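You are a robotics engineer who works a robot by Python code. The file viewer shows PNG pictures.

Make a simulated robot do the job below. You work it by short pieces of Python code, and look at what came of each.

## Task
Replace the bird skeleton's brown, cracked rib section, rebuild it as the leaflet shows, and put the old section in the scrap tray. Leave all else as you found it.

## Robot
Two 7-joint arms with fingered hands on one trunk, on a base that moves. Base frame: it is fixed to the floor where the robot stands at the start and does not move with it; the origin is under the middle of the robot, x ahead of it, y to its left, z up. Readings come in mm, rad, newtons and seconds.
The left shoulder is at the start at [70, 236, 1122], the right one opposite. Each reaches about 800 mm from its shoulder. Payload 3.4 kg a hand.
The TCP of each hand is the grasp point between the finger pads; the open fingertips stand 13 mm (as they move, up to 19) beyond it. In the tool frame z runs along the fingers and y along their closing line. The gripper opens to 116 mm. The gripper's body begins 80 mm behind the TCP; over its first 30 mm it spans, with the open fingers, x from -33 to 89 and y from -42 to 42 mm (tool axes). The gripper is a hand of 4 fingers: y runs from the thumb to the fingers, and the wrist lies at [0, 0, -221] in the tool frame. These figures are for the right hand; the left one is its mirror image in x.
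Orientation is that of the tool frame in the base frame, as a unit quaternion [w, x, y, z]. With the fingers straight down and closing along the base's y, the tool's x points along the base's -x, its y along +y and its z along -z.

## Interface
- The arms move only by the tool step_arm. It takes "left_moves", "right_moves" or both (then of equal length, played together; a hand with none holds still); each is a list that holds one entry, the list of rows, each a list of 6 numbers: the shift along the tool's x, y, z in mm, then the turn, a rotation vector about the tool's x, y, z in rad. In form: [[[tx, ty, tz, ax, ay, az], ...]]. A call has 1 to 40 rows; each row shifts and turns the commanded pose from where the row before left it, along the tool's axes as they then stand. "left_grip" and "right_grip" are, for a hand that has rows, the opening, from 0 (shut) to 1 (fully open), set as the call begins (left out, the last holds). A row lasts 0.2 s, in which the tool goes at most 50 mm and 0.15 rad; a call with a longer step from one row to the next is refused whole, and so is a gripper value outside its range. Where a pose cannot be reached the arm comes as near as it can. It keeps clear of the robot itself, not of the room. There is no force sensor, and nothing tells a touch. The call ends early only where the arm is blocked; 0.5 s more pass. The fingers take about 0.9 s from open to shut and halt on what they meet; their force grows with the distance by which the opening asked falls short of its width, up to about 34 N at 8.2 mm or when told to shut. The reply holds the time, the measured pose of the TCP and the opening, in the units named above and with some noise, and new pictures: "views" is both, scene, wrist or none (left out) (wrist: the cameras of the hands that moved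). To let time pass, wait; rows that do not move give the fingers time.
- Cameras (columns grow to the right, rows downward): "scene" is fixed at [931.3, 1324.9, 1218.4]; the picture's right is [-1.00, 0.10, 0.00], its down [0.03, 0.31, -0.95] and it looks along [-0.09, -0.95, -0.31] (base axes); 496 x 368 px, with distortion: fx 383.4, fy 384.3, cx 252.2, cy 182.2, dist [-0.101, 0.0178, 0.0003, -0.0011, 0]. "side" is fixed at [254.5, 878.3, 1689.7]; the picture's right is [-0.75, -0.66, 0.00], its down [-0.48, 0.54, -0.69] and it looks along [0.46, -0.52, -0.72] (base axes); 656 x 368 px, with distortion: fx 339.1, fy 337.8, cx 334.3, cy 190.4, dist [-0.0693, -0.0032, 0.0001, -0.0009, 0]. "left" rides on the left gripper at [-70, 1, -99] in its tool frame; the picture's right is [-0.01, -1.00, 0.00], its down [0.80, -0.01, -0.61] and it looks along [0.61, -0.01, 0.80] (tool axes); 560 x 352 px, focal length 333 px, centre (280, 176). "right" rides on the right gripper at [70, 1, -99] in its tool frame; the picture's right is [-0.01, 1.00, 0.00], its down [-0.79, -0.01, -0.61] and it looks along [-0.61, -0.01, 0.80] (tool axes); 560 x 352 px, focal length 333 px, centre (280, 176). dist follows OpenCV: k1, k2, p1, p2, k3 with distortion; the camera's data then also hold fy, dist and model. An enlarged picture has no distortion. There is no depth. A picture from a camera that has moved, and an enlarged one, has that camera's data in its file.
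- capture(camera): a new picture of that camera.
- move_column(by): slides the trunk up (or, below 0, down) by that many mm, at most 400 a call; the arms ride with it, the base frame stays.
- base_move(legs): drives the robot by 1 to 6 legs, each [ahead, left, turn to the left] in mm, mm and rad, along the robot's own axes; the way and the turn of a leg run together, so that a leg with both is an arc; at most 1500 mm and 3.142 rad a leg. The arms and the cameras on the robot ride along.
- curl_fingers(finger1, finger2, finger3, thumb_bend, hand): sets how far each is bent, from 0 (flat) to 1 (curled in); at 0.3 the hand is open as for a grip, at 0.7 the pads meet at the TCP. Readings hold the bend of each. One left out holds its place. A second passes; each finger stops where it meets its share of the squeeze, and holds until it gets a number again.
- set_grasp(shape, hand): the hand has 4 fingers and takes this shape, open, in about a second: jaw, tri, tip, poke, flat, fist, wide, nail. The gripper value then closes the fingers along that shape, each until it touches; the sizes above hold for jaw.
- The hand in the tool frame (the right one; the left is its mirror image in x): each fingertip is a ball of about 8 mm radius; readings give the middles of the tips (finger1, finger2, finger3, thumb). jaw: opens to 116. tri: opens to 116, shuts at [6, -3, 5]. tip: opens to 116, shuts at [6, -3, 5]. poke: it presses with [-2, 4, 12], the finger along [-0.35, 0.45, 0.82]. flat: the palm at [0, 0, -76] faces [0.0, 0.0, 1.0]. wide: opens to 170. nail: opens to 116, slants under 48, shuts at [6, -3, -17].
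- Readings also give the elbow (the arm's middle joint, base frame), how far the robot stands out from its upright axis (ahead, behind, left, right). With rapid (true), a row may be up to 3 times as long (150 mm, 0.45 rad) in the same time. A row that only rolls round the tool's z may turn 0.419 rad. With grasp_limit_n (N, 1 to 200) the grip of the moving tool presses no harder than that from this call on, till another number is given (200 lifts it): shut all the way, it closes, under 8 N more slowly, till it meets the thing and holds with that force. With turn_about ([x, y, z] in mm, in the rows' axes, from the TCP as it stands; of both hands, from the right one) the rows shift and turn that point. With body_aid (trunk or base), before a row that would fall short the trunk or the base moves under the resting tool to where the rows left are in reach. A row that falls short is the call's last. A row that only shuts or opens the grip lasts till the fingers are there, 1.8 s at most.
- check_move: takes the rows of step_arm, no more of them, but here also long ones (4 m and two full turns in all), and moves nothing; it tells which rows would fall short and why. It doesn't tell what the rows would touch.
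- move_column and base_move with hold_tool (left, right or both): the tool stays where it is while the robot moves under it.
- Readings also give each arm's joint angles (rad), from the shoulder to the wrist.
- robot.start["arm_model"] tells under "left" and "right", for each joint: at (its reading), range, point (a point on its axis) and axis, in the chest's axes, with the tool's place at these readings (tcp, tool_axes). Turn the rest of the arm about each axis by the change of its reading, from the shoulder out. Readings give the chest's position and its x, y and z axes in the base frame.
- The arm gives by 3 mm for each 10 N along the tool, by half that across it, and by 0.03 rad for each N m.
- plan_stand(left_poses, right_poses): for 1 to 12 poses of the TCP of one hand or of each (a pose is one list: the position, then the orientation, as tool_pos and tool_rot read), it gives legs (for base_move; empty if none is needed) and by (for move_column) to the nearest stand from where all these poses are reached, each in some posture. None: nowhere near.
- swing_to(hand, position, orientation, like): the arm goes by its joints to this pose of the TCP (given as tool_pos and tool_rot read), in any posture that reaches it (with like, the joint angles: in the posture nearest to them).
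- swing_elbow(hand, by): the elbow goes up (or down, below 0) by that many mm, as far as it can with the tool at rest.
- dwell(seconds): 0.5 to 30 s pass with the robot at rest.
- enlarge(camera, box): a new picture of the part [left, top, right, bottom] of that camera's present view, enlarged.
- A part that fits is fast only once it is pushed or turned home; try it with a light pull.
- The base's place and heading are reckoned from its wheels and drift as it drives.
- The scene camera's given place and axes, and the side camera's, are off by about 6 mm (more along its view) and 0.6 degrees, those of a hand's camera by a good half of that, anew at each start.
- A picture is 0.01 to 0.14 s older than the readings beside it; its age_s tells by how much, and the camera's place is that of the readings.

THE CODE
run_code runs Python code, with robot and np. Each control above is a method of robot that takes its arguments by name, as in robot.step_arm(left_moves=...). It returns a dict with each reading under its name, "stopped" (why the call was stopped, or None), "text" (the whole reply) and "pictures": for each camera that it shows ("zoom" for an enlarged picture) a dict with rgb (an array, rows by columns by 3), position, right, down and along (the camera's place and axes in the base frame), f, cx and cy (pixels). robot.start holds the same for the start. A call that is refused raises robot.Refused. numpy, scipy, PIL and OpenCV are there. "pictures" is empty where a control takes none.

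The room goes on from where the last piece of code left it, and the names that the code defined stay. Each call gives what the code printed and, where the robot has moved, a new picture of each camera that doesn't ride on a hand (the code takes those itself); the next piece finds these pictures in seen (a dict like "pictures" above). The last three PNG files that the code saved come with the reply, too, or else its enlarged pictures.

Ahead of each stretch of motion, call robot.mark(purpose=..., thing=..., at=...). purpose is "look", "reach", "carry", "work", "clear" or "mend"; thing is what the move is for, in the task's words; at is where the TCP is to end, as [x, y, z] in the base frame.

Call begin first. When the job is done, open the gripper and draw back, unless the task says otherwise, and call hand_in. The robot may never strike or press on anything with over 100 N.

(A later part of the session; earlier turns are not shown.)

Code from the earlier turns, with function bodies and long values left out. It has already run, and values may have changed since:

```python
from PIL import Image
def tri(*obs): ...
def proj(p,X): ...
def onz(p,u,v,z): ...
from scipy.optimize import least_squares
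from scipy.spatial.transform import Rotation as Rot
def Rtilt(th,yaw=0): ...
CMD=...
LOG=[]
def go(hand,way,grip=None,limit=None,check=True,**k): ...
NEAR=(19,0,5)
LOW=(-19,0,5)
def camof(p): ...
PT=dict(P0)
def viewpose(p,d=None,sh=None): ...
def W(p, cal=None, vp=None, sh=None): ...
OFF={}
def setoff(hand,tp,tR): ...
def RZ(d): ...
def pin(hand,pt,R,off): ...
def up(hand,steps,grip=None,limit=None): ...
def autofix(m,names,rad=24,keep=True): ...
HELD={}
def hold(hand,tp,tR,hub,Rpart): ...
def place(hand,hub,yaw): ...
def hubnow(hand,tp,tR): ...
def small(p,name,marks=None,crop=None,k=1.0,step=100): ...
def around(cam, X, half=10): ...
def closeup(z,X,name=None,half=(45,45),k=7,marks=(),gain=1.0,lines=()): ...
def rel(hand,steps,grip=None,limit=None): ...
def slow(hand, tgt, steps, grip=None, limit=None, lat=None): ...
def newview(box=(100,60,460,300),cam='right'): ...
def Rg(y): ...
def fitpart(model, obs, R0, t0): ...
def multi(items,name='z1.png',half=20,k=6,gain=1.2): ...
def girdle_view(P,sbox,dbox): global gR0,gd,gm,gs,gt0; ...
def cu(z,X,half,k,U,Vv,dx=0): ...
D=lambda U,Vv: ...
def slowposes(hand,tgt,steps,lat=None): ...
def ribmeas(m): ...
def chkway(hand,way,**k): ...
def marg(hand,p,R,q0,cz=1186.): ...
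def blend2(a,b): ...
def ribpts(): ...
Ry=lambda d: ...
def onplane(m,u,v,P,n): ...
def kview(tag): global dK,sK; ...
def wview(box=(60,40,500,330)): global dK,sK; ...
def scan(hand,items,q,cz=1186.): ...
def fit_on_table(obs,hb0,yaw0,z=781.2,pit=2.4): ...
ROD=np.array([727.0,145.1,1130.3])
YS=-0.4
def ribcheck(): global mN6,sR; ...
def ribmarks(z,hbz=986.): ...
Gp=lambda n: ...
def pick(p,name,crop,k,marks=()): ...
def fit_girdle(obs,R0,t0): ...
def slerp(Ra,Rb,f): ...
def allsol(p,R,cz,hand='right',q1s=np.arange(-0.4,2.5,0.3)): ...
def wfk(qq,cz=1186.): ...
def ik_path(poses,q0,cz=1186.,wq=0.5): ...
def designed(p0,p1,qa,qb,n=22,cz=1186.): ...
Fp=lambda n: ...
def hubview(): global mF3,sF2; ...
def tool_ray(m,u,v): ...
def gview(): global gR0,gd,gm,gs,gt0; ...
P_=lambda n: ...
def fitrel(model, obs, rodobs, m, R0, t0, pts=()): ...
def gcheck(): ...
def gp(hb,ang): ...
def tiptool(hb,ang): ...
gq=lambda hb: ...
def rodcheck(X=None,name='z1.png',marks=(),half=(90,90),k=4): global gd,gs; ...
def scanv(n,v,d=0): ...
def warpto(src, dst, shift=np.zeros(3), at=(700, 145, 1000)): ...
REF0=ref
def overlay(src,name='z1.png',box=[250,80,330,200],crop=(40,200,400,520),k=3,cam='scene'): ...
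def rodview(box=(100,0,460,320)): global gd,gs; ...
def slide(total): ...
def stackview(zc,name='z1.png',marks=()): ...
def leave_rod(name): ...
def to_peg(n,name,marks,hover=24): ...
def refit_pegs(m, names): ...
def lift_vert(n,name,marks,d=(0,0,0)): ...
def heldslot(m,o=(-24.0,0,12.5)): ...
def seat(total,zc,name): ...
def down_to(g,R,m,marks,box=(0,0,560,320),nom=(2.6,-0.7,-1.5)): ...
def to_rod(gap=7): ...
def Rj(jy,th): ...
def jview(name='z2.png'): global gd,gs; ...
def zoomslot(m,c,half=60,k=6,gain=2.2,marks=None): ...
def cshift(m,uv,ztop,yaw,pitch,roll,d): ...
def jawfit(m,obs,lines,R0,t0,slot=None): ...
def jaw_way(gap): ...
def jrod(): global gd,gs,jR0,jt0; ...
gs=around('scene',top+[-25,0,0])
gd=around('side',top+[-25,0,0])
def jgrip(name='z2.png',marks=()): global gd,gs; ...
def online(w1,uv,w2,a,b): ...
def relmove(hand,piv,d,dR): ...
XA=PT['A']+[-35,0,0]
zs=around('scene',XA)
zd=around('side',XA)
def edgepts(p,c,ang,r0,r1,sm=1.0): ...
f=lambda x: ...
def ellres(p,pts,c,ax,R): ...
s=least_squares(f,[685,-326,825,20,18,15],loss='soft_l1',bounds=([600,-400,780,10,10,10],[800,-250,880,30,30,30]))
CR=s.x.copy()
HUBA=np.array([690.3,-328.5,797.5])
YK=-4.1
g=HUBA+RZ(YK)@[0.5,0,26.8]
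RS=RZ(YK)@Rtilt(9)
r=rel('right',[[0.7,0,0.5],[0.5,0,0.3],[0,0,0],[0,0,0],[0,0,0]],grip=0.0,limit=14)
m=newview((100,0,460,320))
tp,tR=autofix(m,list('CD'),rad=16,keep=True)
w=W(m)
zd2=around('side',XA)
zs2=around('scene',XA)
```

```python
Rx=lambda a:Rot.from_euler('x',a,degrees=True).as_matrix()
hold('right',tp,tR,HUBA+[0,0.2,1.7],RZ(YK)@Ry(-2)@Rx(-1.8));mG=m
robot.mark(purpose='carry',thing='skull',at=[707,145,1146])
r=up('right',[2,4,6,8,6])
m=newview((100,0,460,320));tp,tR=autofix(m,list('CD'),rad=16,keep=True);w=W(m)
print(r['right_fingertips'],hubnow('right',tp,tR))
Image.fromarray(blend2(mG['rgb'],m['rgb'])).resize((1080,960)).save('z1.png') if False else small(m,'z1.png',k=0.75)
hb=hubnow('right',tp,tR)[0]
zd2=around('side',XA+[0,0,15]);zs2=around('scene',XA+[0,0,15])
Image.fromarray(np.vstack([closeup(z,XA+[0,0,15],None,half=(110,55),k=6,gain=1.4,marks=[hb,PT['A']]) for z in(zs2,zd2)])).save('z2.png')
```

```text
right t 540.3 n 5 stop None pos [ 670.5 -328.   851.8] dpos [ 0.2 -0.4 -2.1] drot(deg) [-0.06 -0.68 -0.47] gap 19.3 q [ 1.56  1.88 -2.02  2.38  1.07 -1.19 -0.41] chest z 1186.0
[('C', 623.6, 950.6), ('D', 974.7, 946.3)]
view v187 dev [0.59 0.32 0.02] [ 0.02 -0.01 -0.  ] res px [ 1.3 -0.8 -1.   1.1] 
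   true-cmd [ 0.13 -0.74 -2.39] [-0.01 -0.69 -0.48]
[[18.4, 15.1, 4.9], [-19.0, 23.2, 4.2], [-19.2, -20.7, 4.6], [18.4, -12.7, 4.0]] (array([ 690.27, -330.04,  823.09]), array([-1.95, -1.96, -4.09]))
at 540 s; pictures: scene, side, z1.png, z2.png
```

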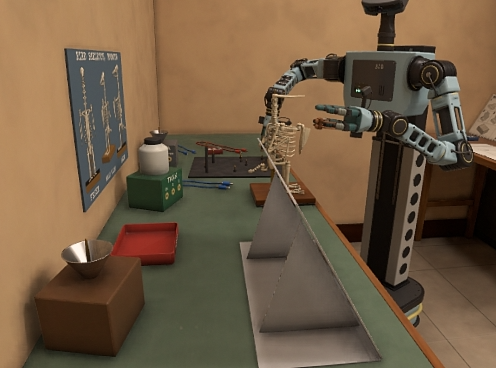

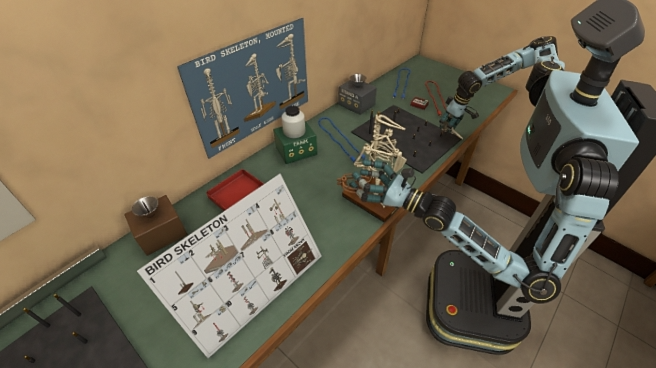

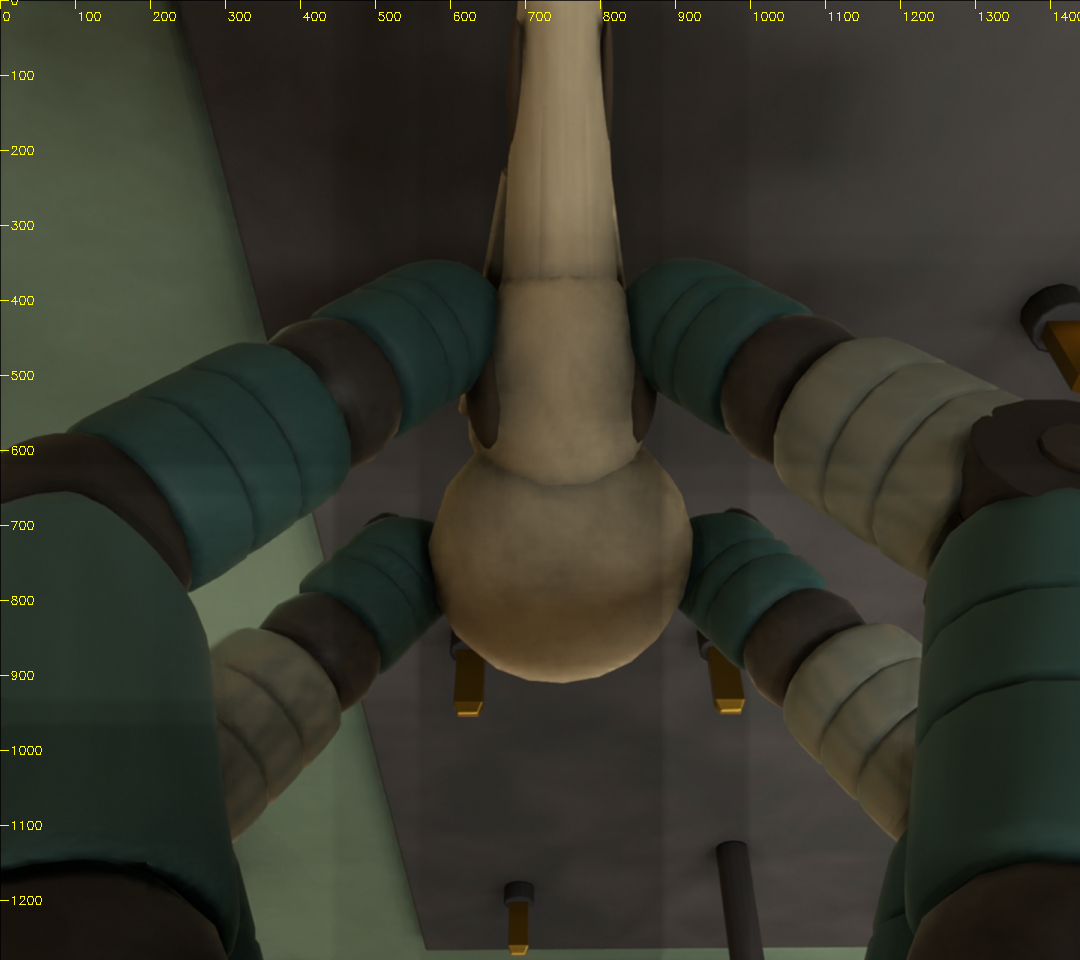

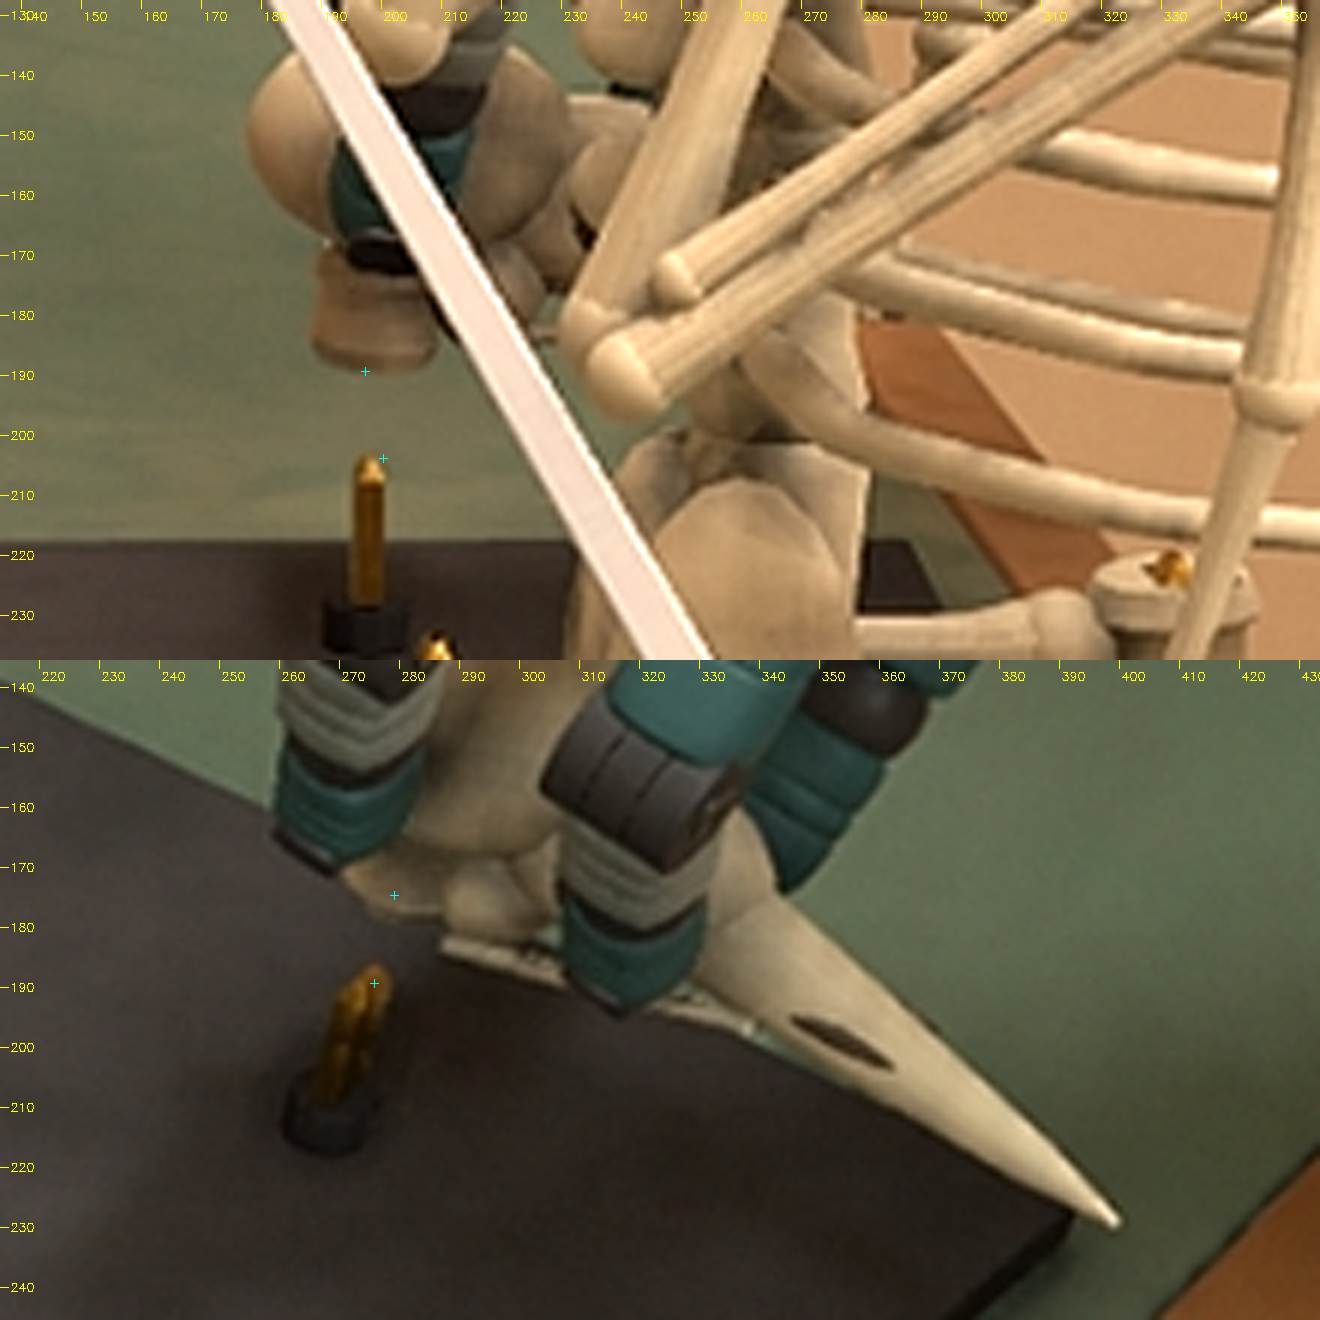

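```python
o,Rr=HELD['right'];hold('right',tp,tR,hb+[-0.8,0,2.0],tR@Rr)
OFF['right']=(np.array([0.8,-0.3,-2.0]),Rot.from_rotvec(np.radians([0.05,-0.85,-0.7])).as_matrix())
p,R=CMD['right']
pH,RH=place('right',ROD+[0,0,11],YS)
way=[(p+[8,6,45],R),(np.array([722,-230,1035.]),RH),(np.array([716,20,1180.]),RH),(pH+[0,-35,8],RH),(pH,RH)]
r=go('right',way,blend=35,vmax=38)
def skview():
    global gs,gd,sk0,skR
    m=newview((60,0,500,352));tp,tR=autofix(m,['wingL','wingR','stpin','tailpin'],rad=16,keep=False)
    o,Rr=HELD['right'];sk0=tp+tR@o;skR=tR@Rr;w=W(m);print('hub-ROD',(sk0-ROD).round(2),Rot.from_matrix(skR).as_euler('ZYX',degrees=True).round(2))
    X=ROD+[-40,0,5];gs=around('scene',X);gd=around('side',X)
    Image.fromarray(np.vstack([closeup(z,X,None,half=(135,55 if z is gs else 75),k=6,gain=1.2,marks=[ROD,sk0]) for z in(gs,gd)])).save('z1.png')
    small(m,'z2.png',marks=[proj(w,P) for P in(ROD,sk0,PT['wingL'],PT['wingR'],PT['tailpin'],PT['stpin'])],k=0.7)
    for z in(gs,gd,m): print(camof(z),'rod',proj(W(z),ROD).round(1),'bottom',proj(W(z),sk0).round(1))
    return m
m=skview();print(r['right_fingertips'])
```

```text
right t 545.7 n 19 stop None pos [ 711.   142.3 1169.4] dpos [ 3.  -2.6 -0.9] drot(deg) [-0.13 -0.66 -0.56] gap 19.6 q [ 1.99 -0.03 -1.57  0.8   1.77 -1.79 -0.24] chest z 1188.5
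[('wingL', 1241.0, 113.9), ('wingR', 522.9, 127.9)]
view v188 dev [-0.7   0.08  0.82] [ 0.04  0.02 -0.11] res px [ 1.2  2.2 -1.1 -2.1] 
   true-cmd [ 2.87 -2.95 -1.49] [-0.1  -0.56 -0.6 ]
hub-ROD [ 1.93 -2.69 11.41] [-0.31  0.29 -0.15]
scene rod [167.3 194.3] bottom [163.4 170.9]
side rod [257.6 167.7] bottom [259.8 144.4]
right rod [911.4 529.2] bottom [893.5 600.6]
[[18.4, 15.1, 4.9], [-19.4, 22.2, 3.9], [-19.2, -20.7, 4.6], [18.4, -12.7, 4.0]]
at 546 s; pictures: scene, side, z1.png, z2.png
```

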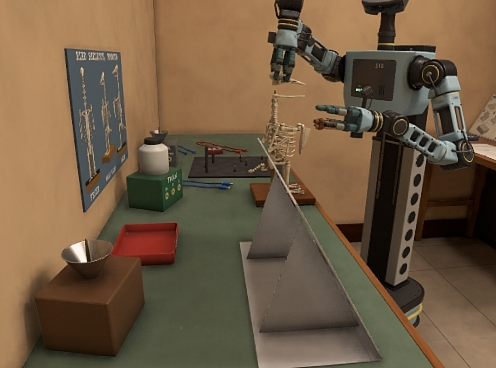

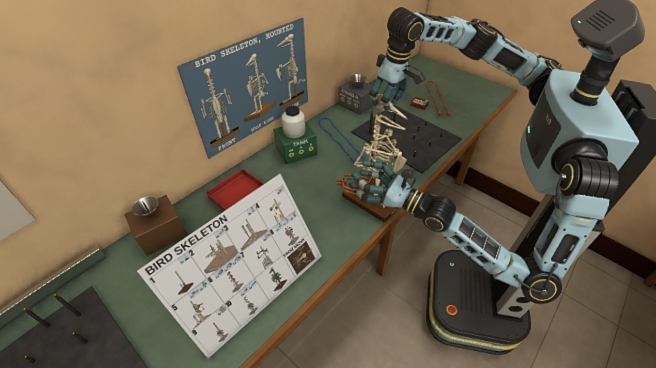

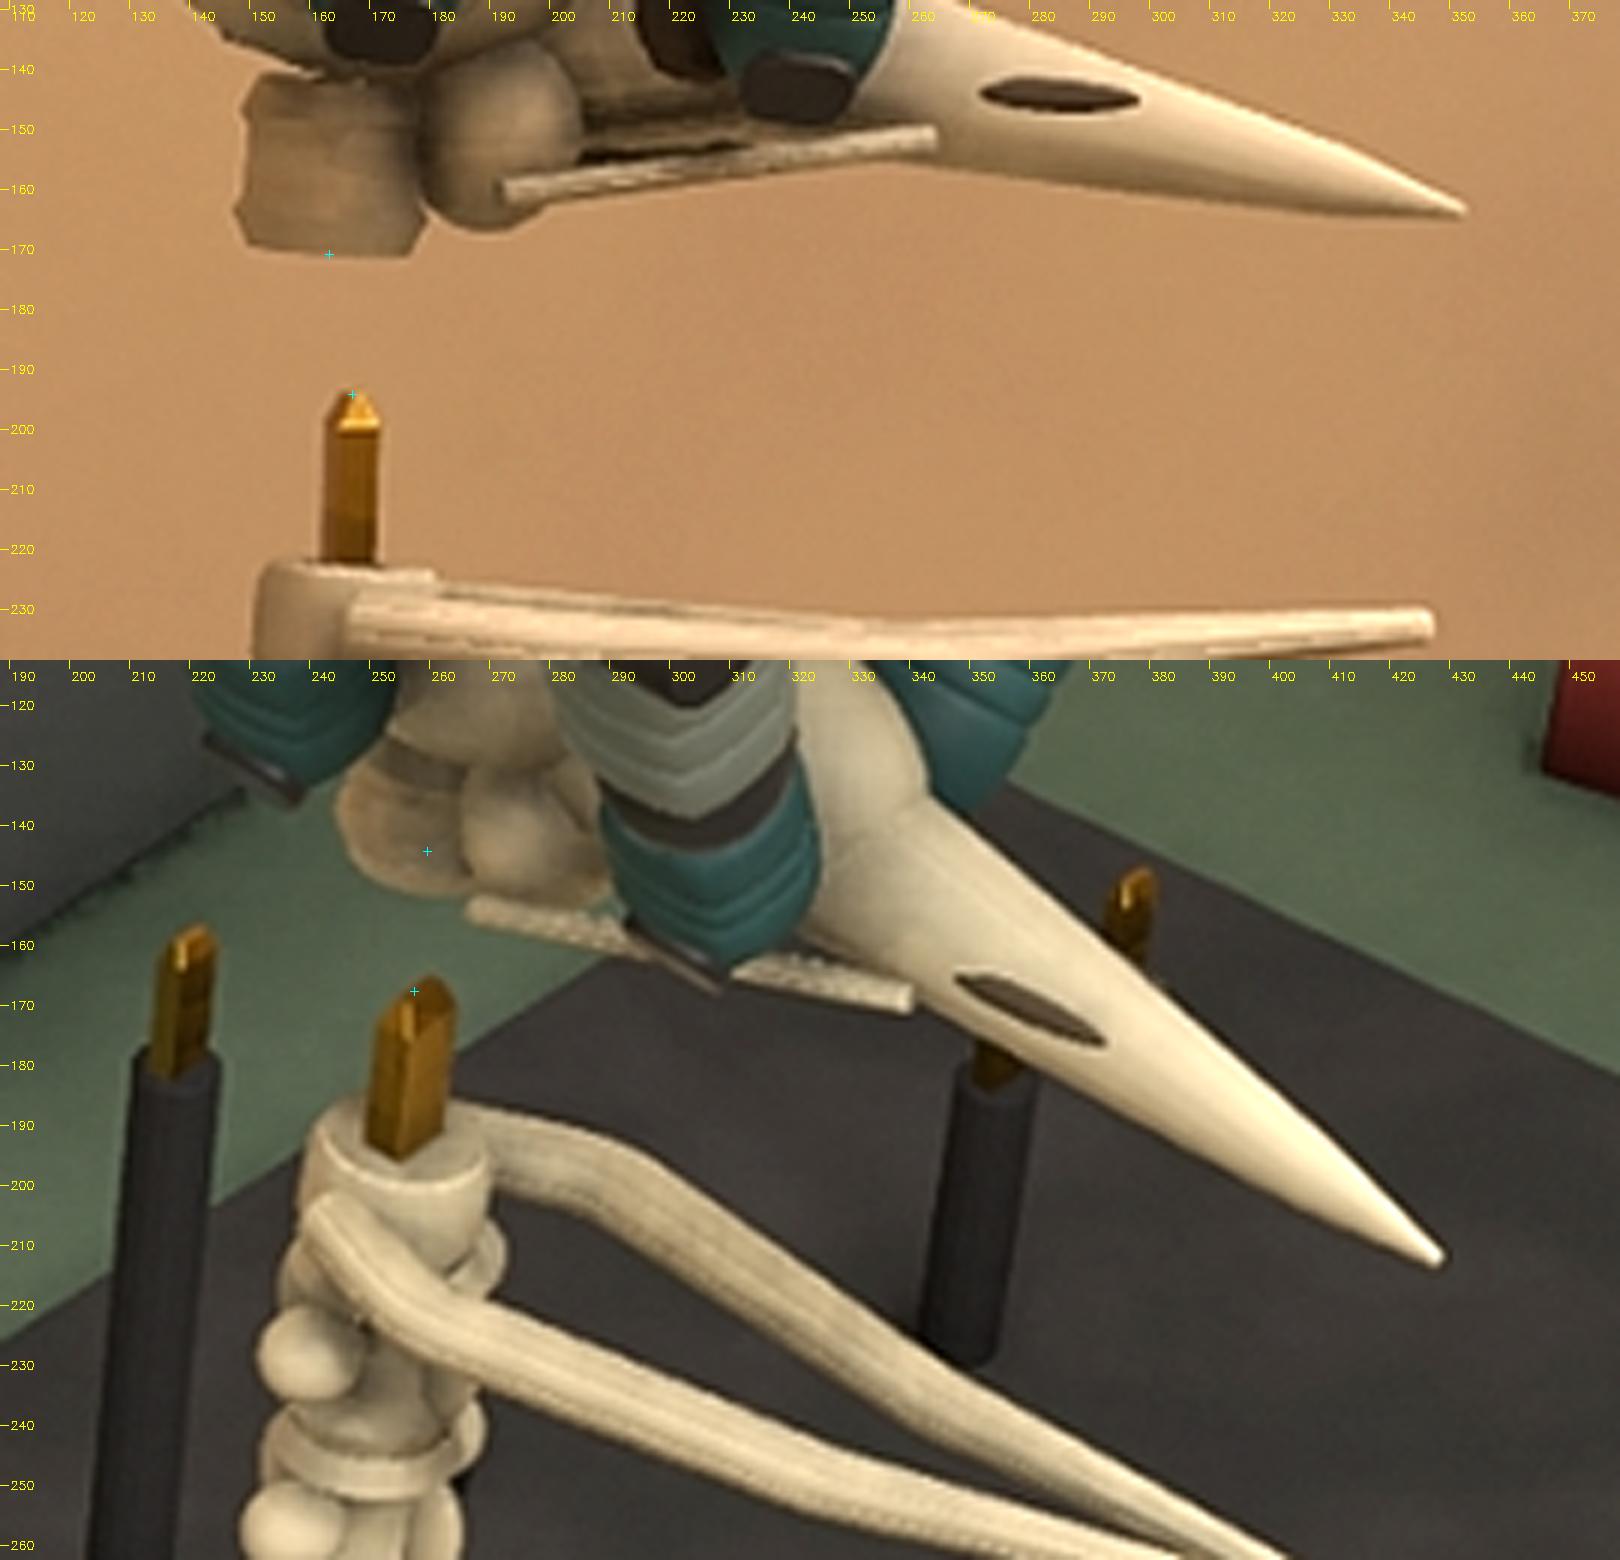

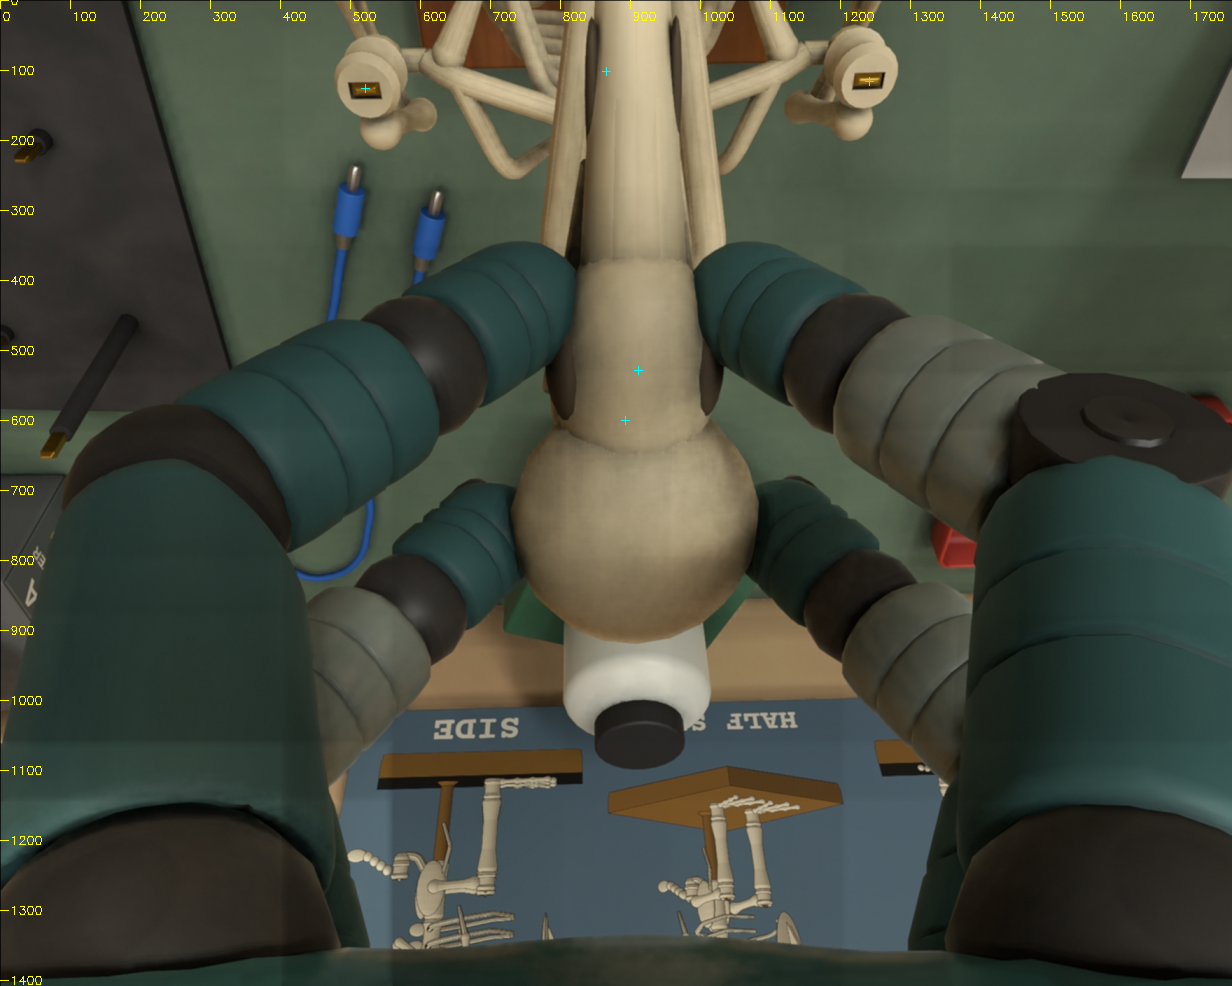

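```python
B=tri((W(gs),353,163.3),(W(gd),428.3,212.3));print(B,B[0]-sk0)
print(PT['beak']-np.r_[ROD[:2],1116.3])
for P in (sk0+[7,0,0],sk0-[7,0,0],sk0+[0,0,15]): print(proj(W(gs),P))
closeup(gs,sk0+[0,0,3],'z1.png',half=(35,35),k=14,gain=1.2,marks=[sk0+[7,0,0],sk0-[7,0,0],sk0+[7,0,14],sk0+[-7,0,14]]);
print(REF0.keys() if isinstance(REF0,dict) else type(REF0))
closeup(REF0,ROD+[-45,0,0],'z2.png',half=(125,60),k=6,gain=1.2,marks=[ROD,PT['beak']]);
```

```text
(array([ 630.4,  143.6, 1146.3]), array([0.1, 0.1])) [-98.53   1.19   4.59]
[-98.34   0.86   9.2 ]
[149.82 170.84]
[176.89 171.02]
[164.3  140.49]
dict_keys(['position', 'right', 'down', 'along', 'f', 'cx', 'cy', 'fy', 'model', 'age_s', 'rgb', 'cam'])
at 546 s; pictures: z1.png, z2.png
```

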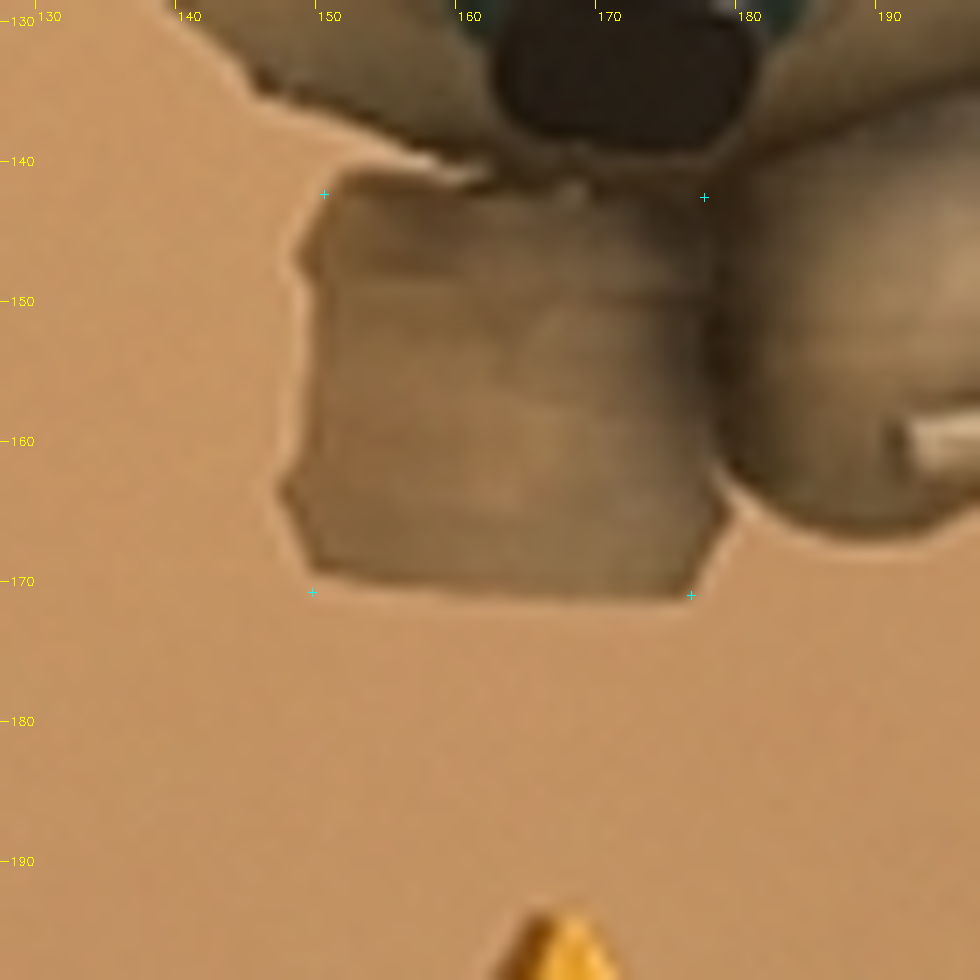

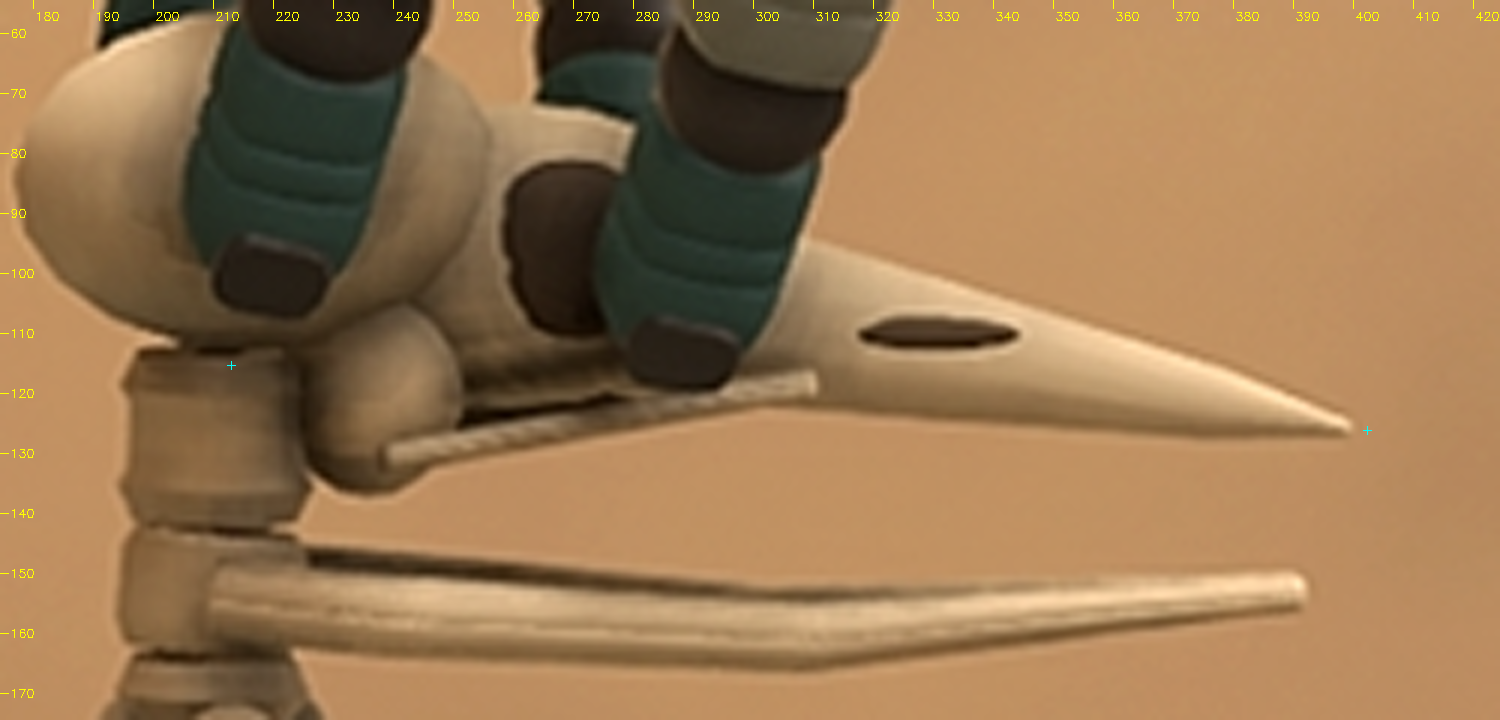

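```python
tp,tR=viewpose(m)
hold('right',tp,tR,sk0+[0,0,0.2],RZ(-0.5)@Ry(-3.6)@Rx(-0.5))
setoff('right',tp,tR)
tgt=relmove('right',sk0,np.array([-1.5,2.2,-8.2]),Ry(3.1)@Rx(0.4))
r=slow('right',tgt,[1,1.5,1.5,1],lat=[1.5,1.5,1,0.3])
m=skview()
```

```text
right t 547.4 n 4 stop None pos [ 709.3  147.2 1162.5] dpos [ 1.3  0.2 -0.6] drot(deg) [ 0.02 -0.78 -0.59] gap 19.4 q [ 1.96 -0.06 -1.56  0.72  1.78 -1.8  -0.27] chest z 1188.5
[('wingL', 1208.7, 175.6), ('wingR', 489.1, 192.6)]
view v189 dev [0.62 0.37 0.41] [ 0.05 -0.02 -0.1 ] res px [ 0.3  2.5 -0.1 -1.7] 
   true-cmd [ 1.72 -0.21 -0.95] [-0.07 -0.7  -0.6 ]
hub-ROD [-0.64  2.28  3.99] [-0.53 -0.64 -0.07]
scene rod [167.3 194.3] bottom [169.6 186.6]
side rod [257.6 167.7] bottom [256.7 163.2]
right rod [873.3 586.8] bottom [893.5 601.6]
at 547 s; pictures: scene, side, z1.png, z2.png
```

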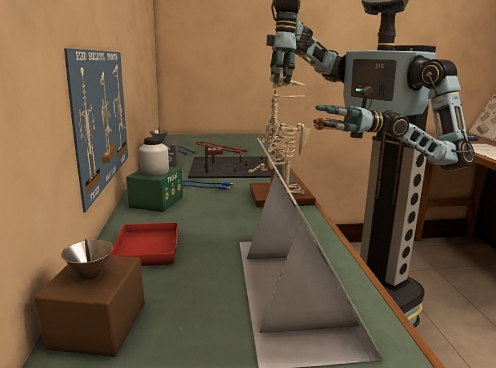

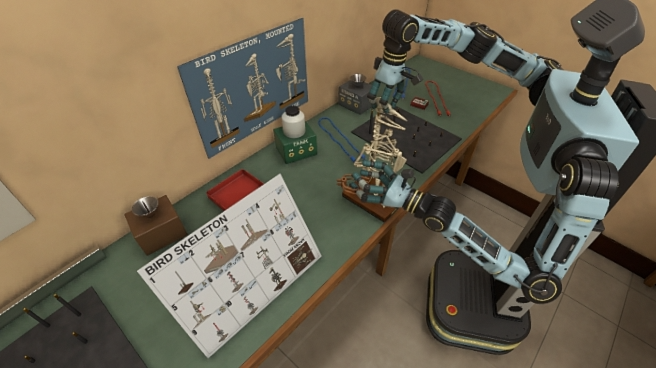

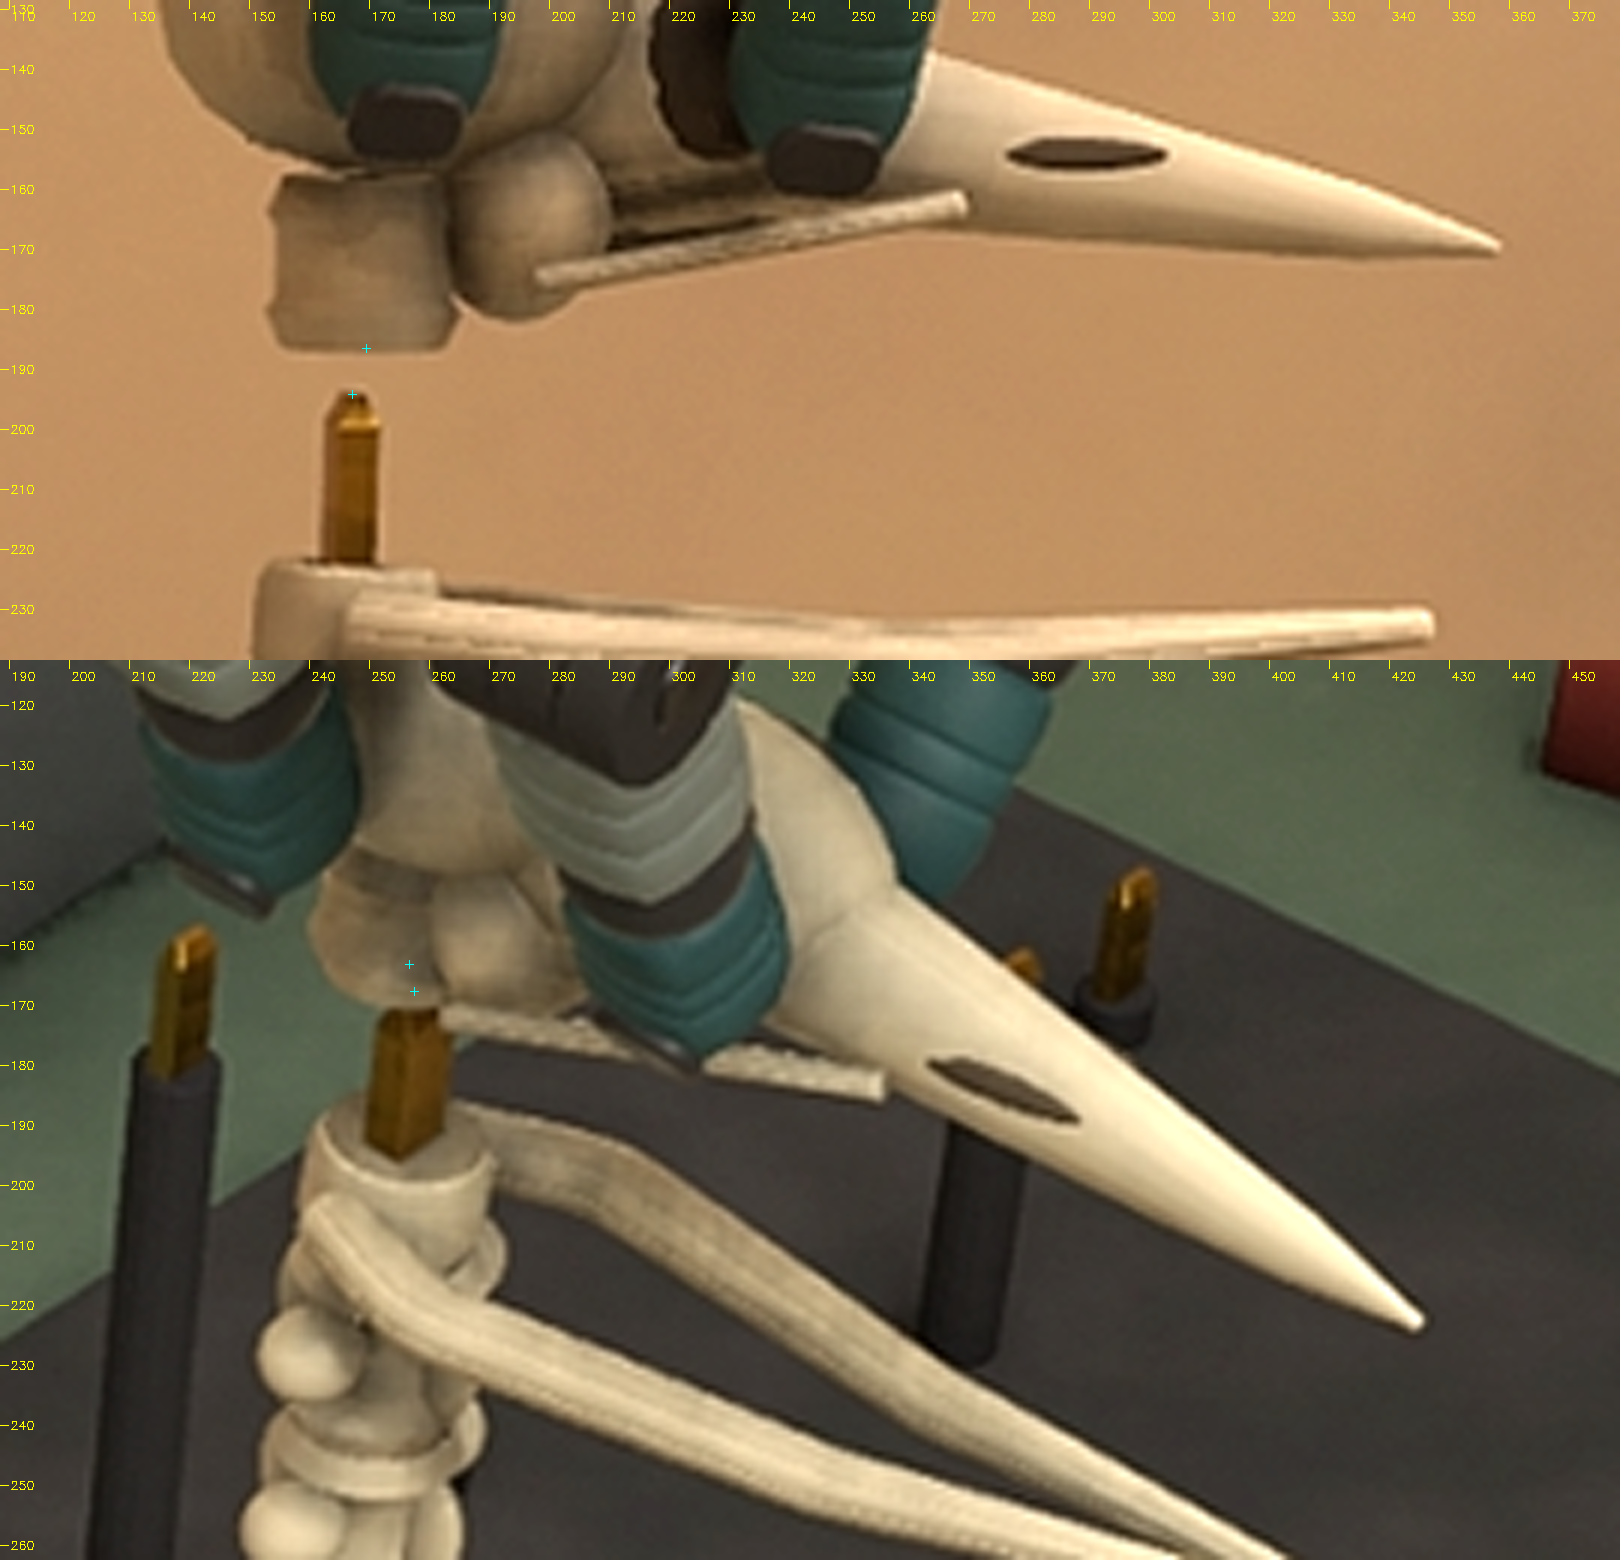

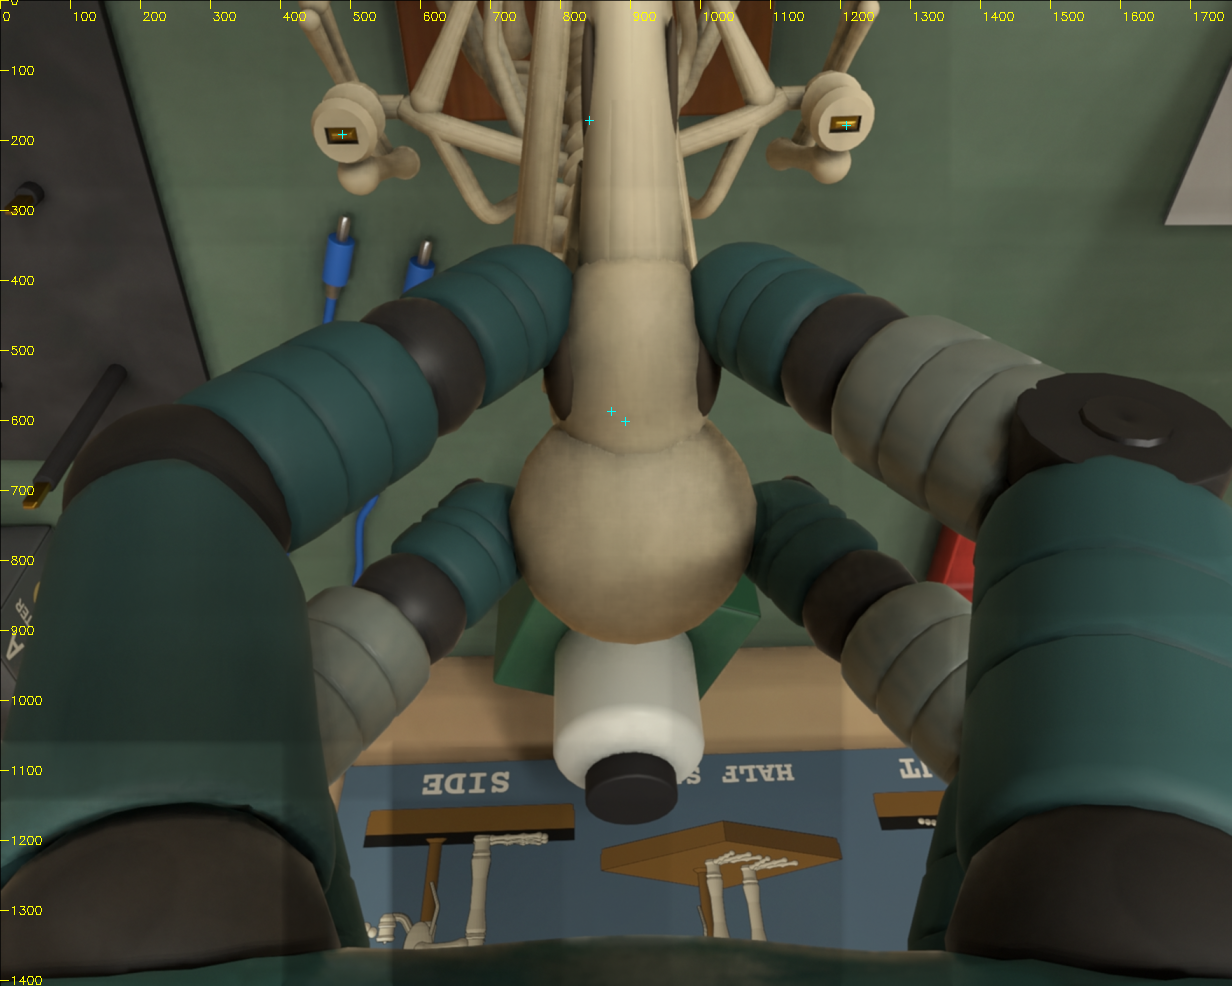

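```python
r=rel('right',[[0.1,-1.0,-0.6],[0.1,-0.9,-0.7],[0,0,-0.4]])
m=skview()
```

```text
right t 548.7 n 3 stop None pos [ 710.5  146.  1161.5] dpos [2.3 0.9 0.1] drot(deg) [ 0.02 -0.78 -0.59] gap 19.4 q [ 1.96 -0.06 -1.56  0.74  1.78 -1.8  -0.27] chest z 1188.5
[('wingL', 1216.1, 176.5), ('wingR', 493.6, 193.2)]
view v190 dev [0.   0.39 0.51] [ 0.04 -0.   -0.08] res px [ 0.7  1.8 -0.4 -1.5] 
   true-cmd [ 1.79  0.65 -0.49] [-0.04 -0.74 -0.63]
hub-ROD [-0.35  1.24  2.77] [-0.56 -0.68 -0.04]
scene rod [167.3 194.3] bottom [168.6 188.9]
side rod [257.6 167.7] bottom [257.2 164.2]
right rod [882.2 590.5] bottom [893.5 601.6]
at 549 s; pictures: scene, side, z1.png, z2.png
```

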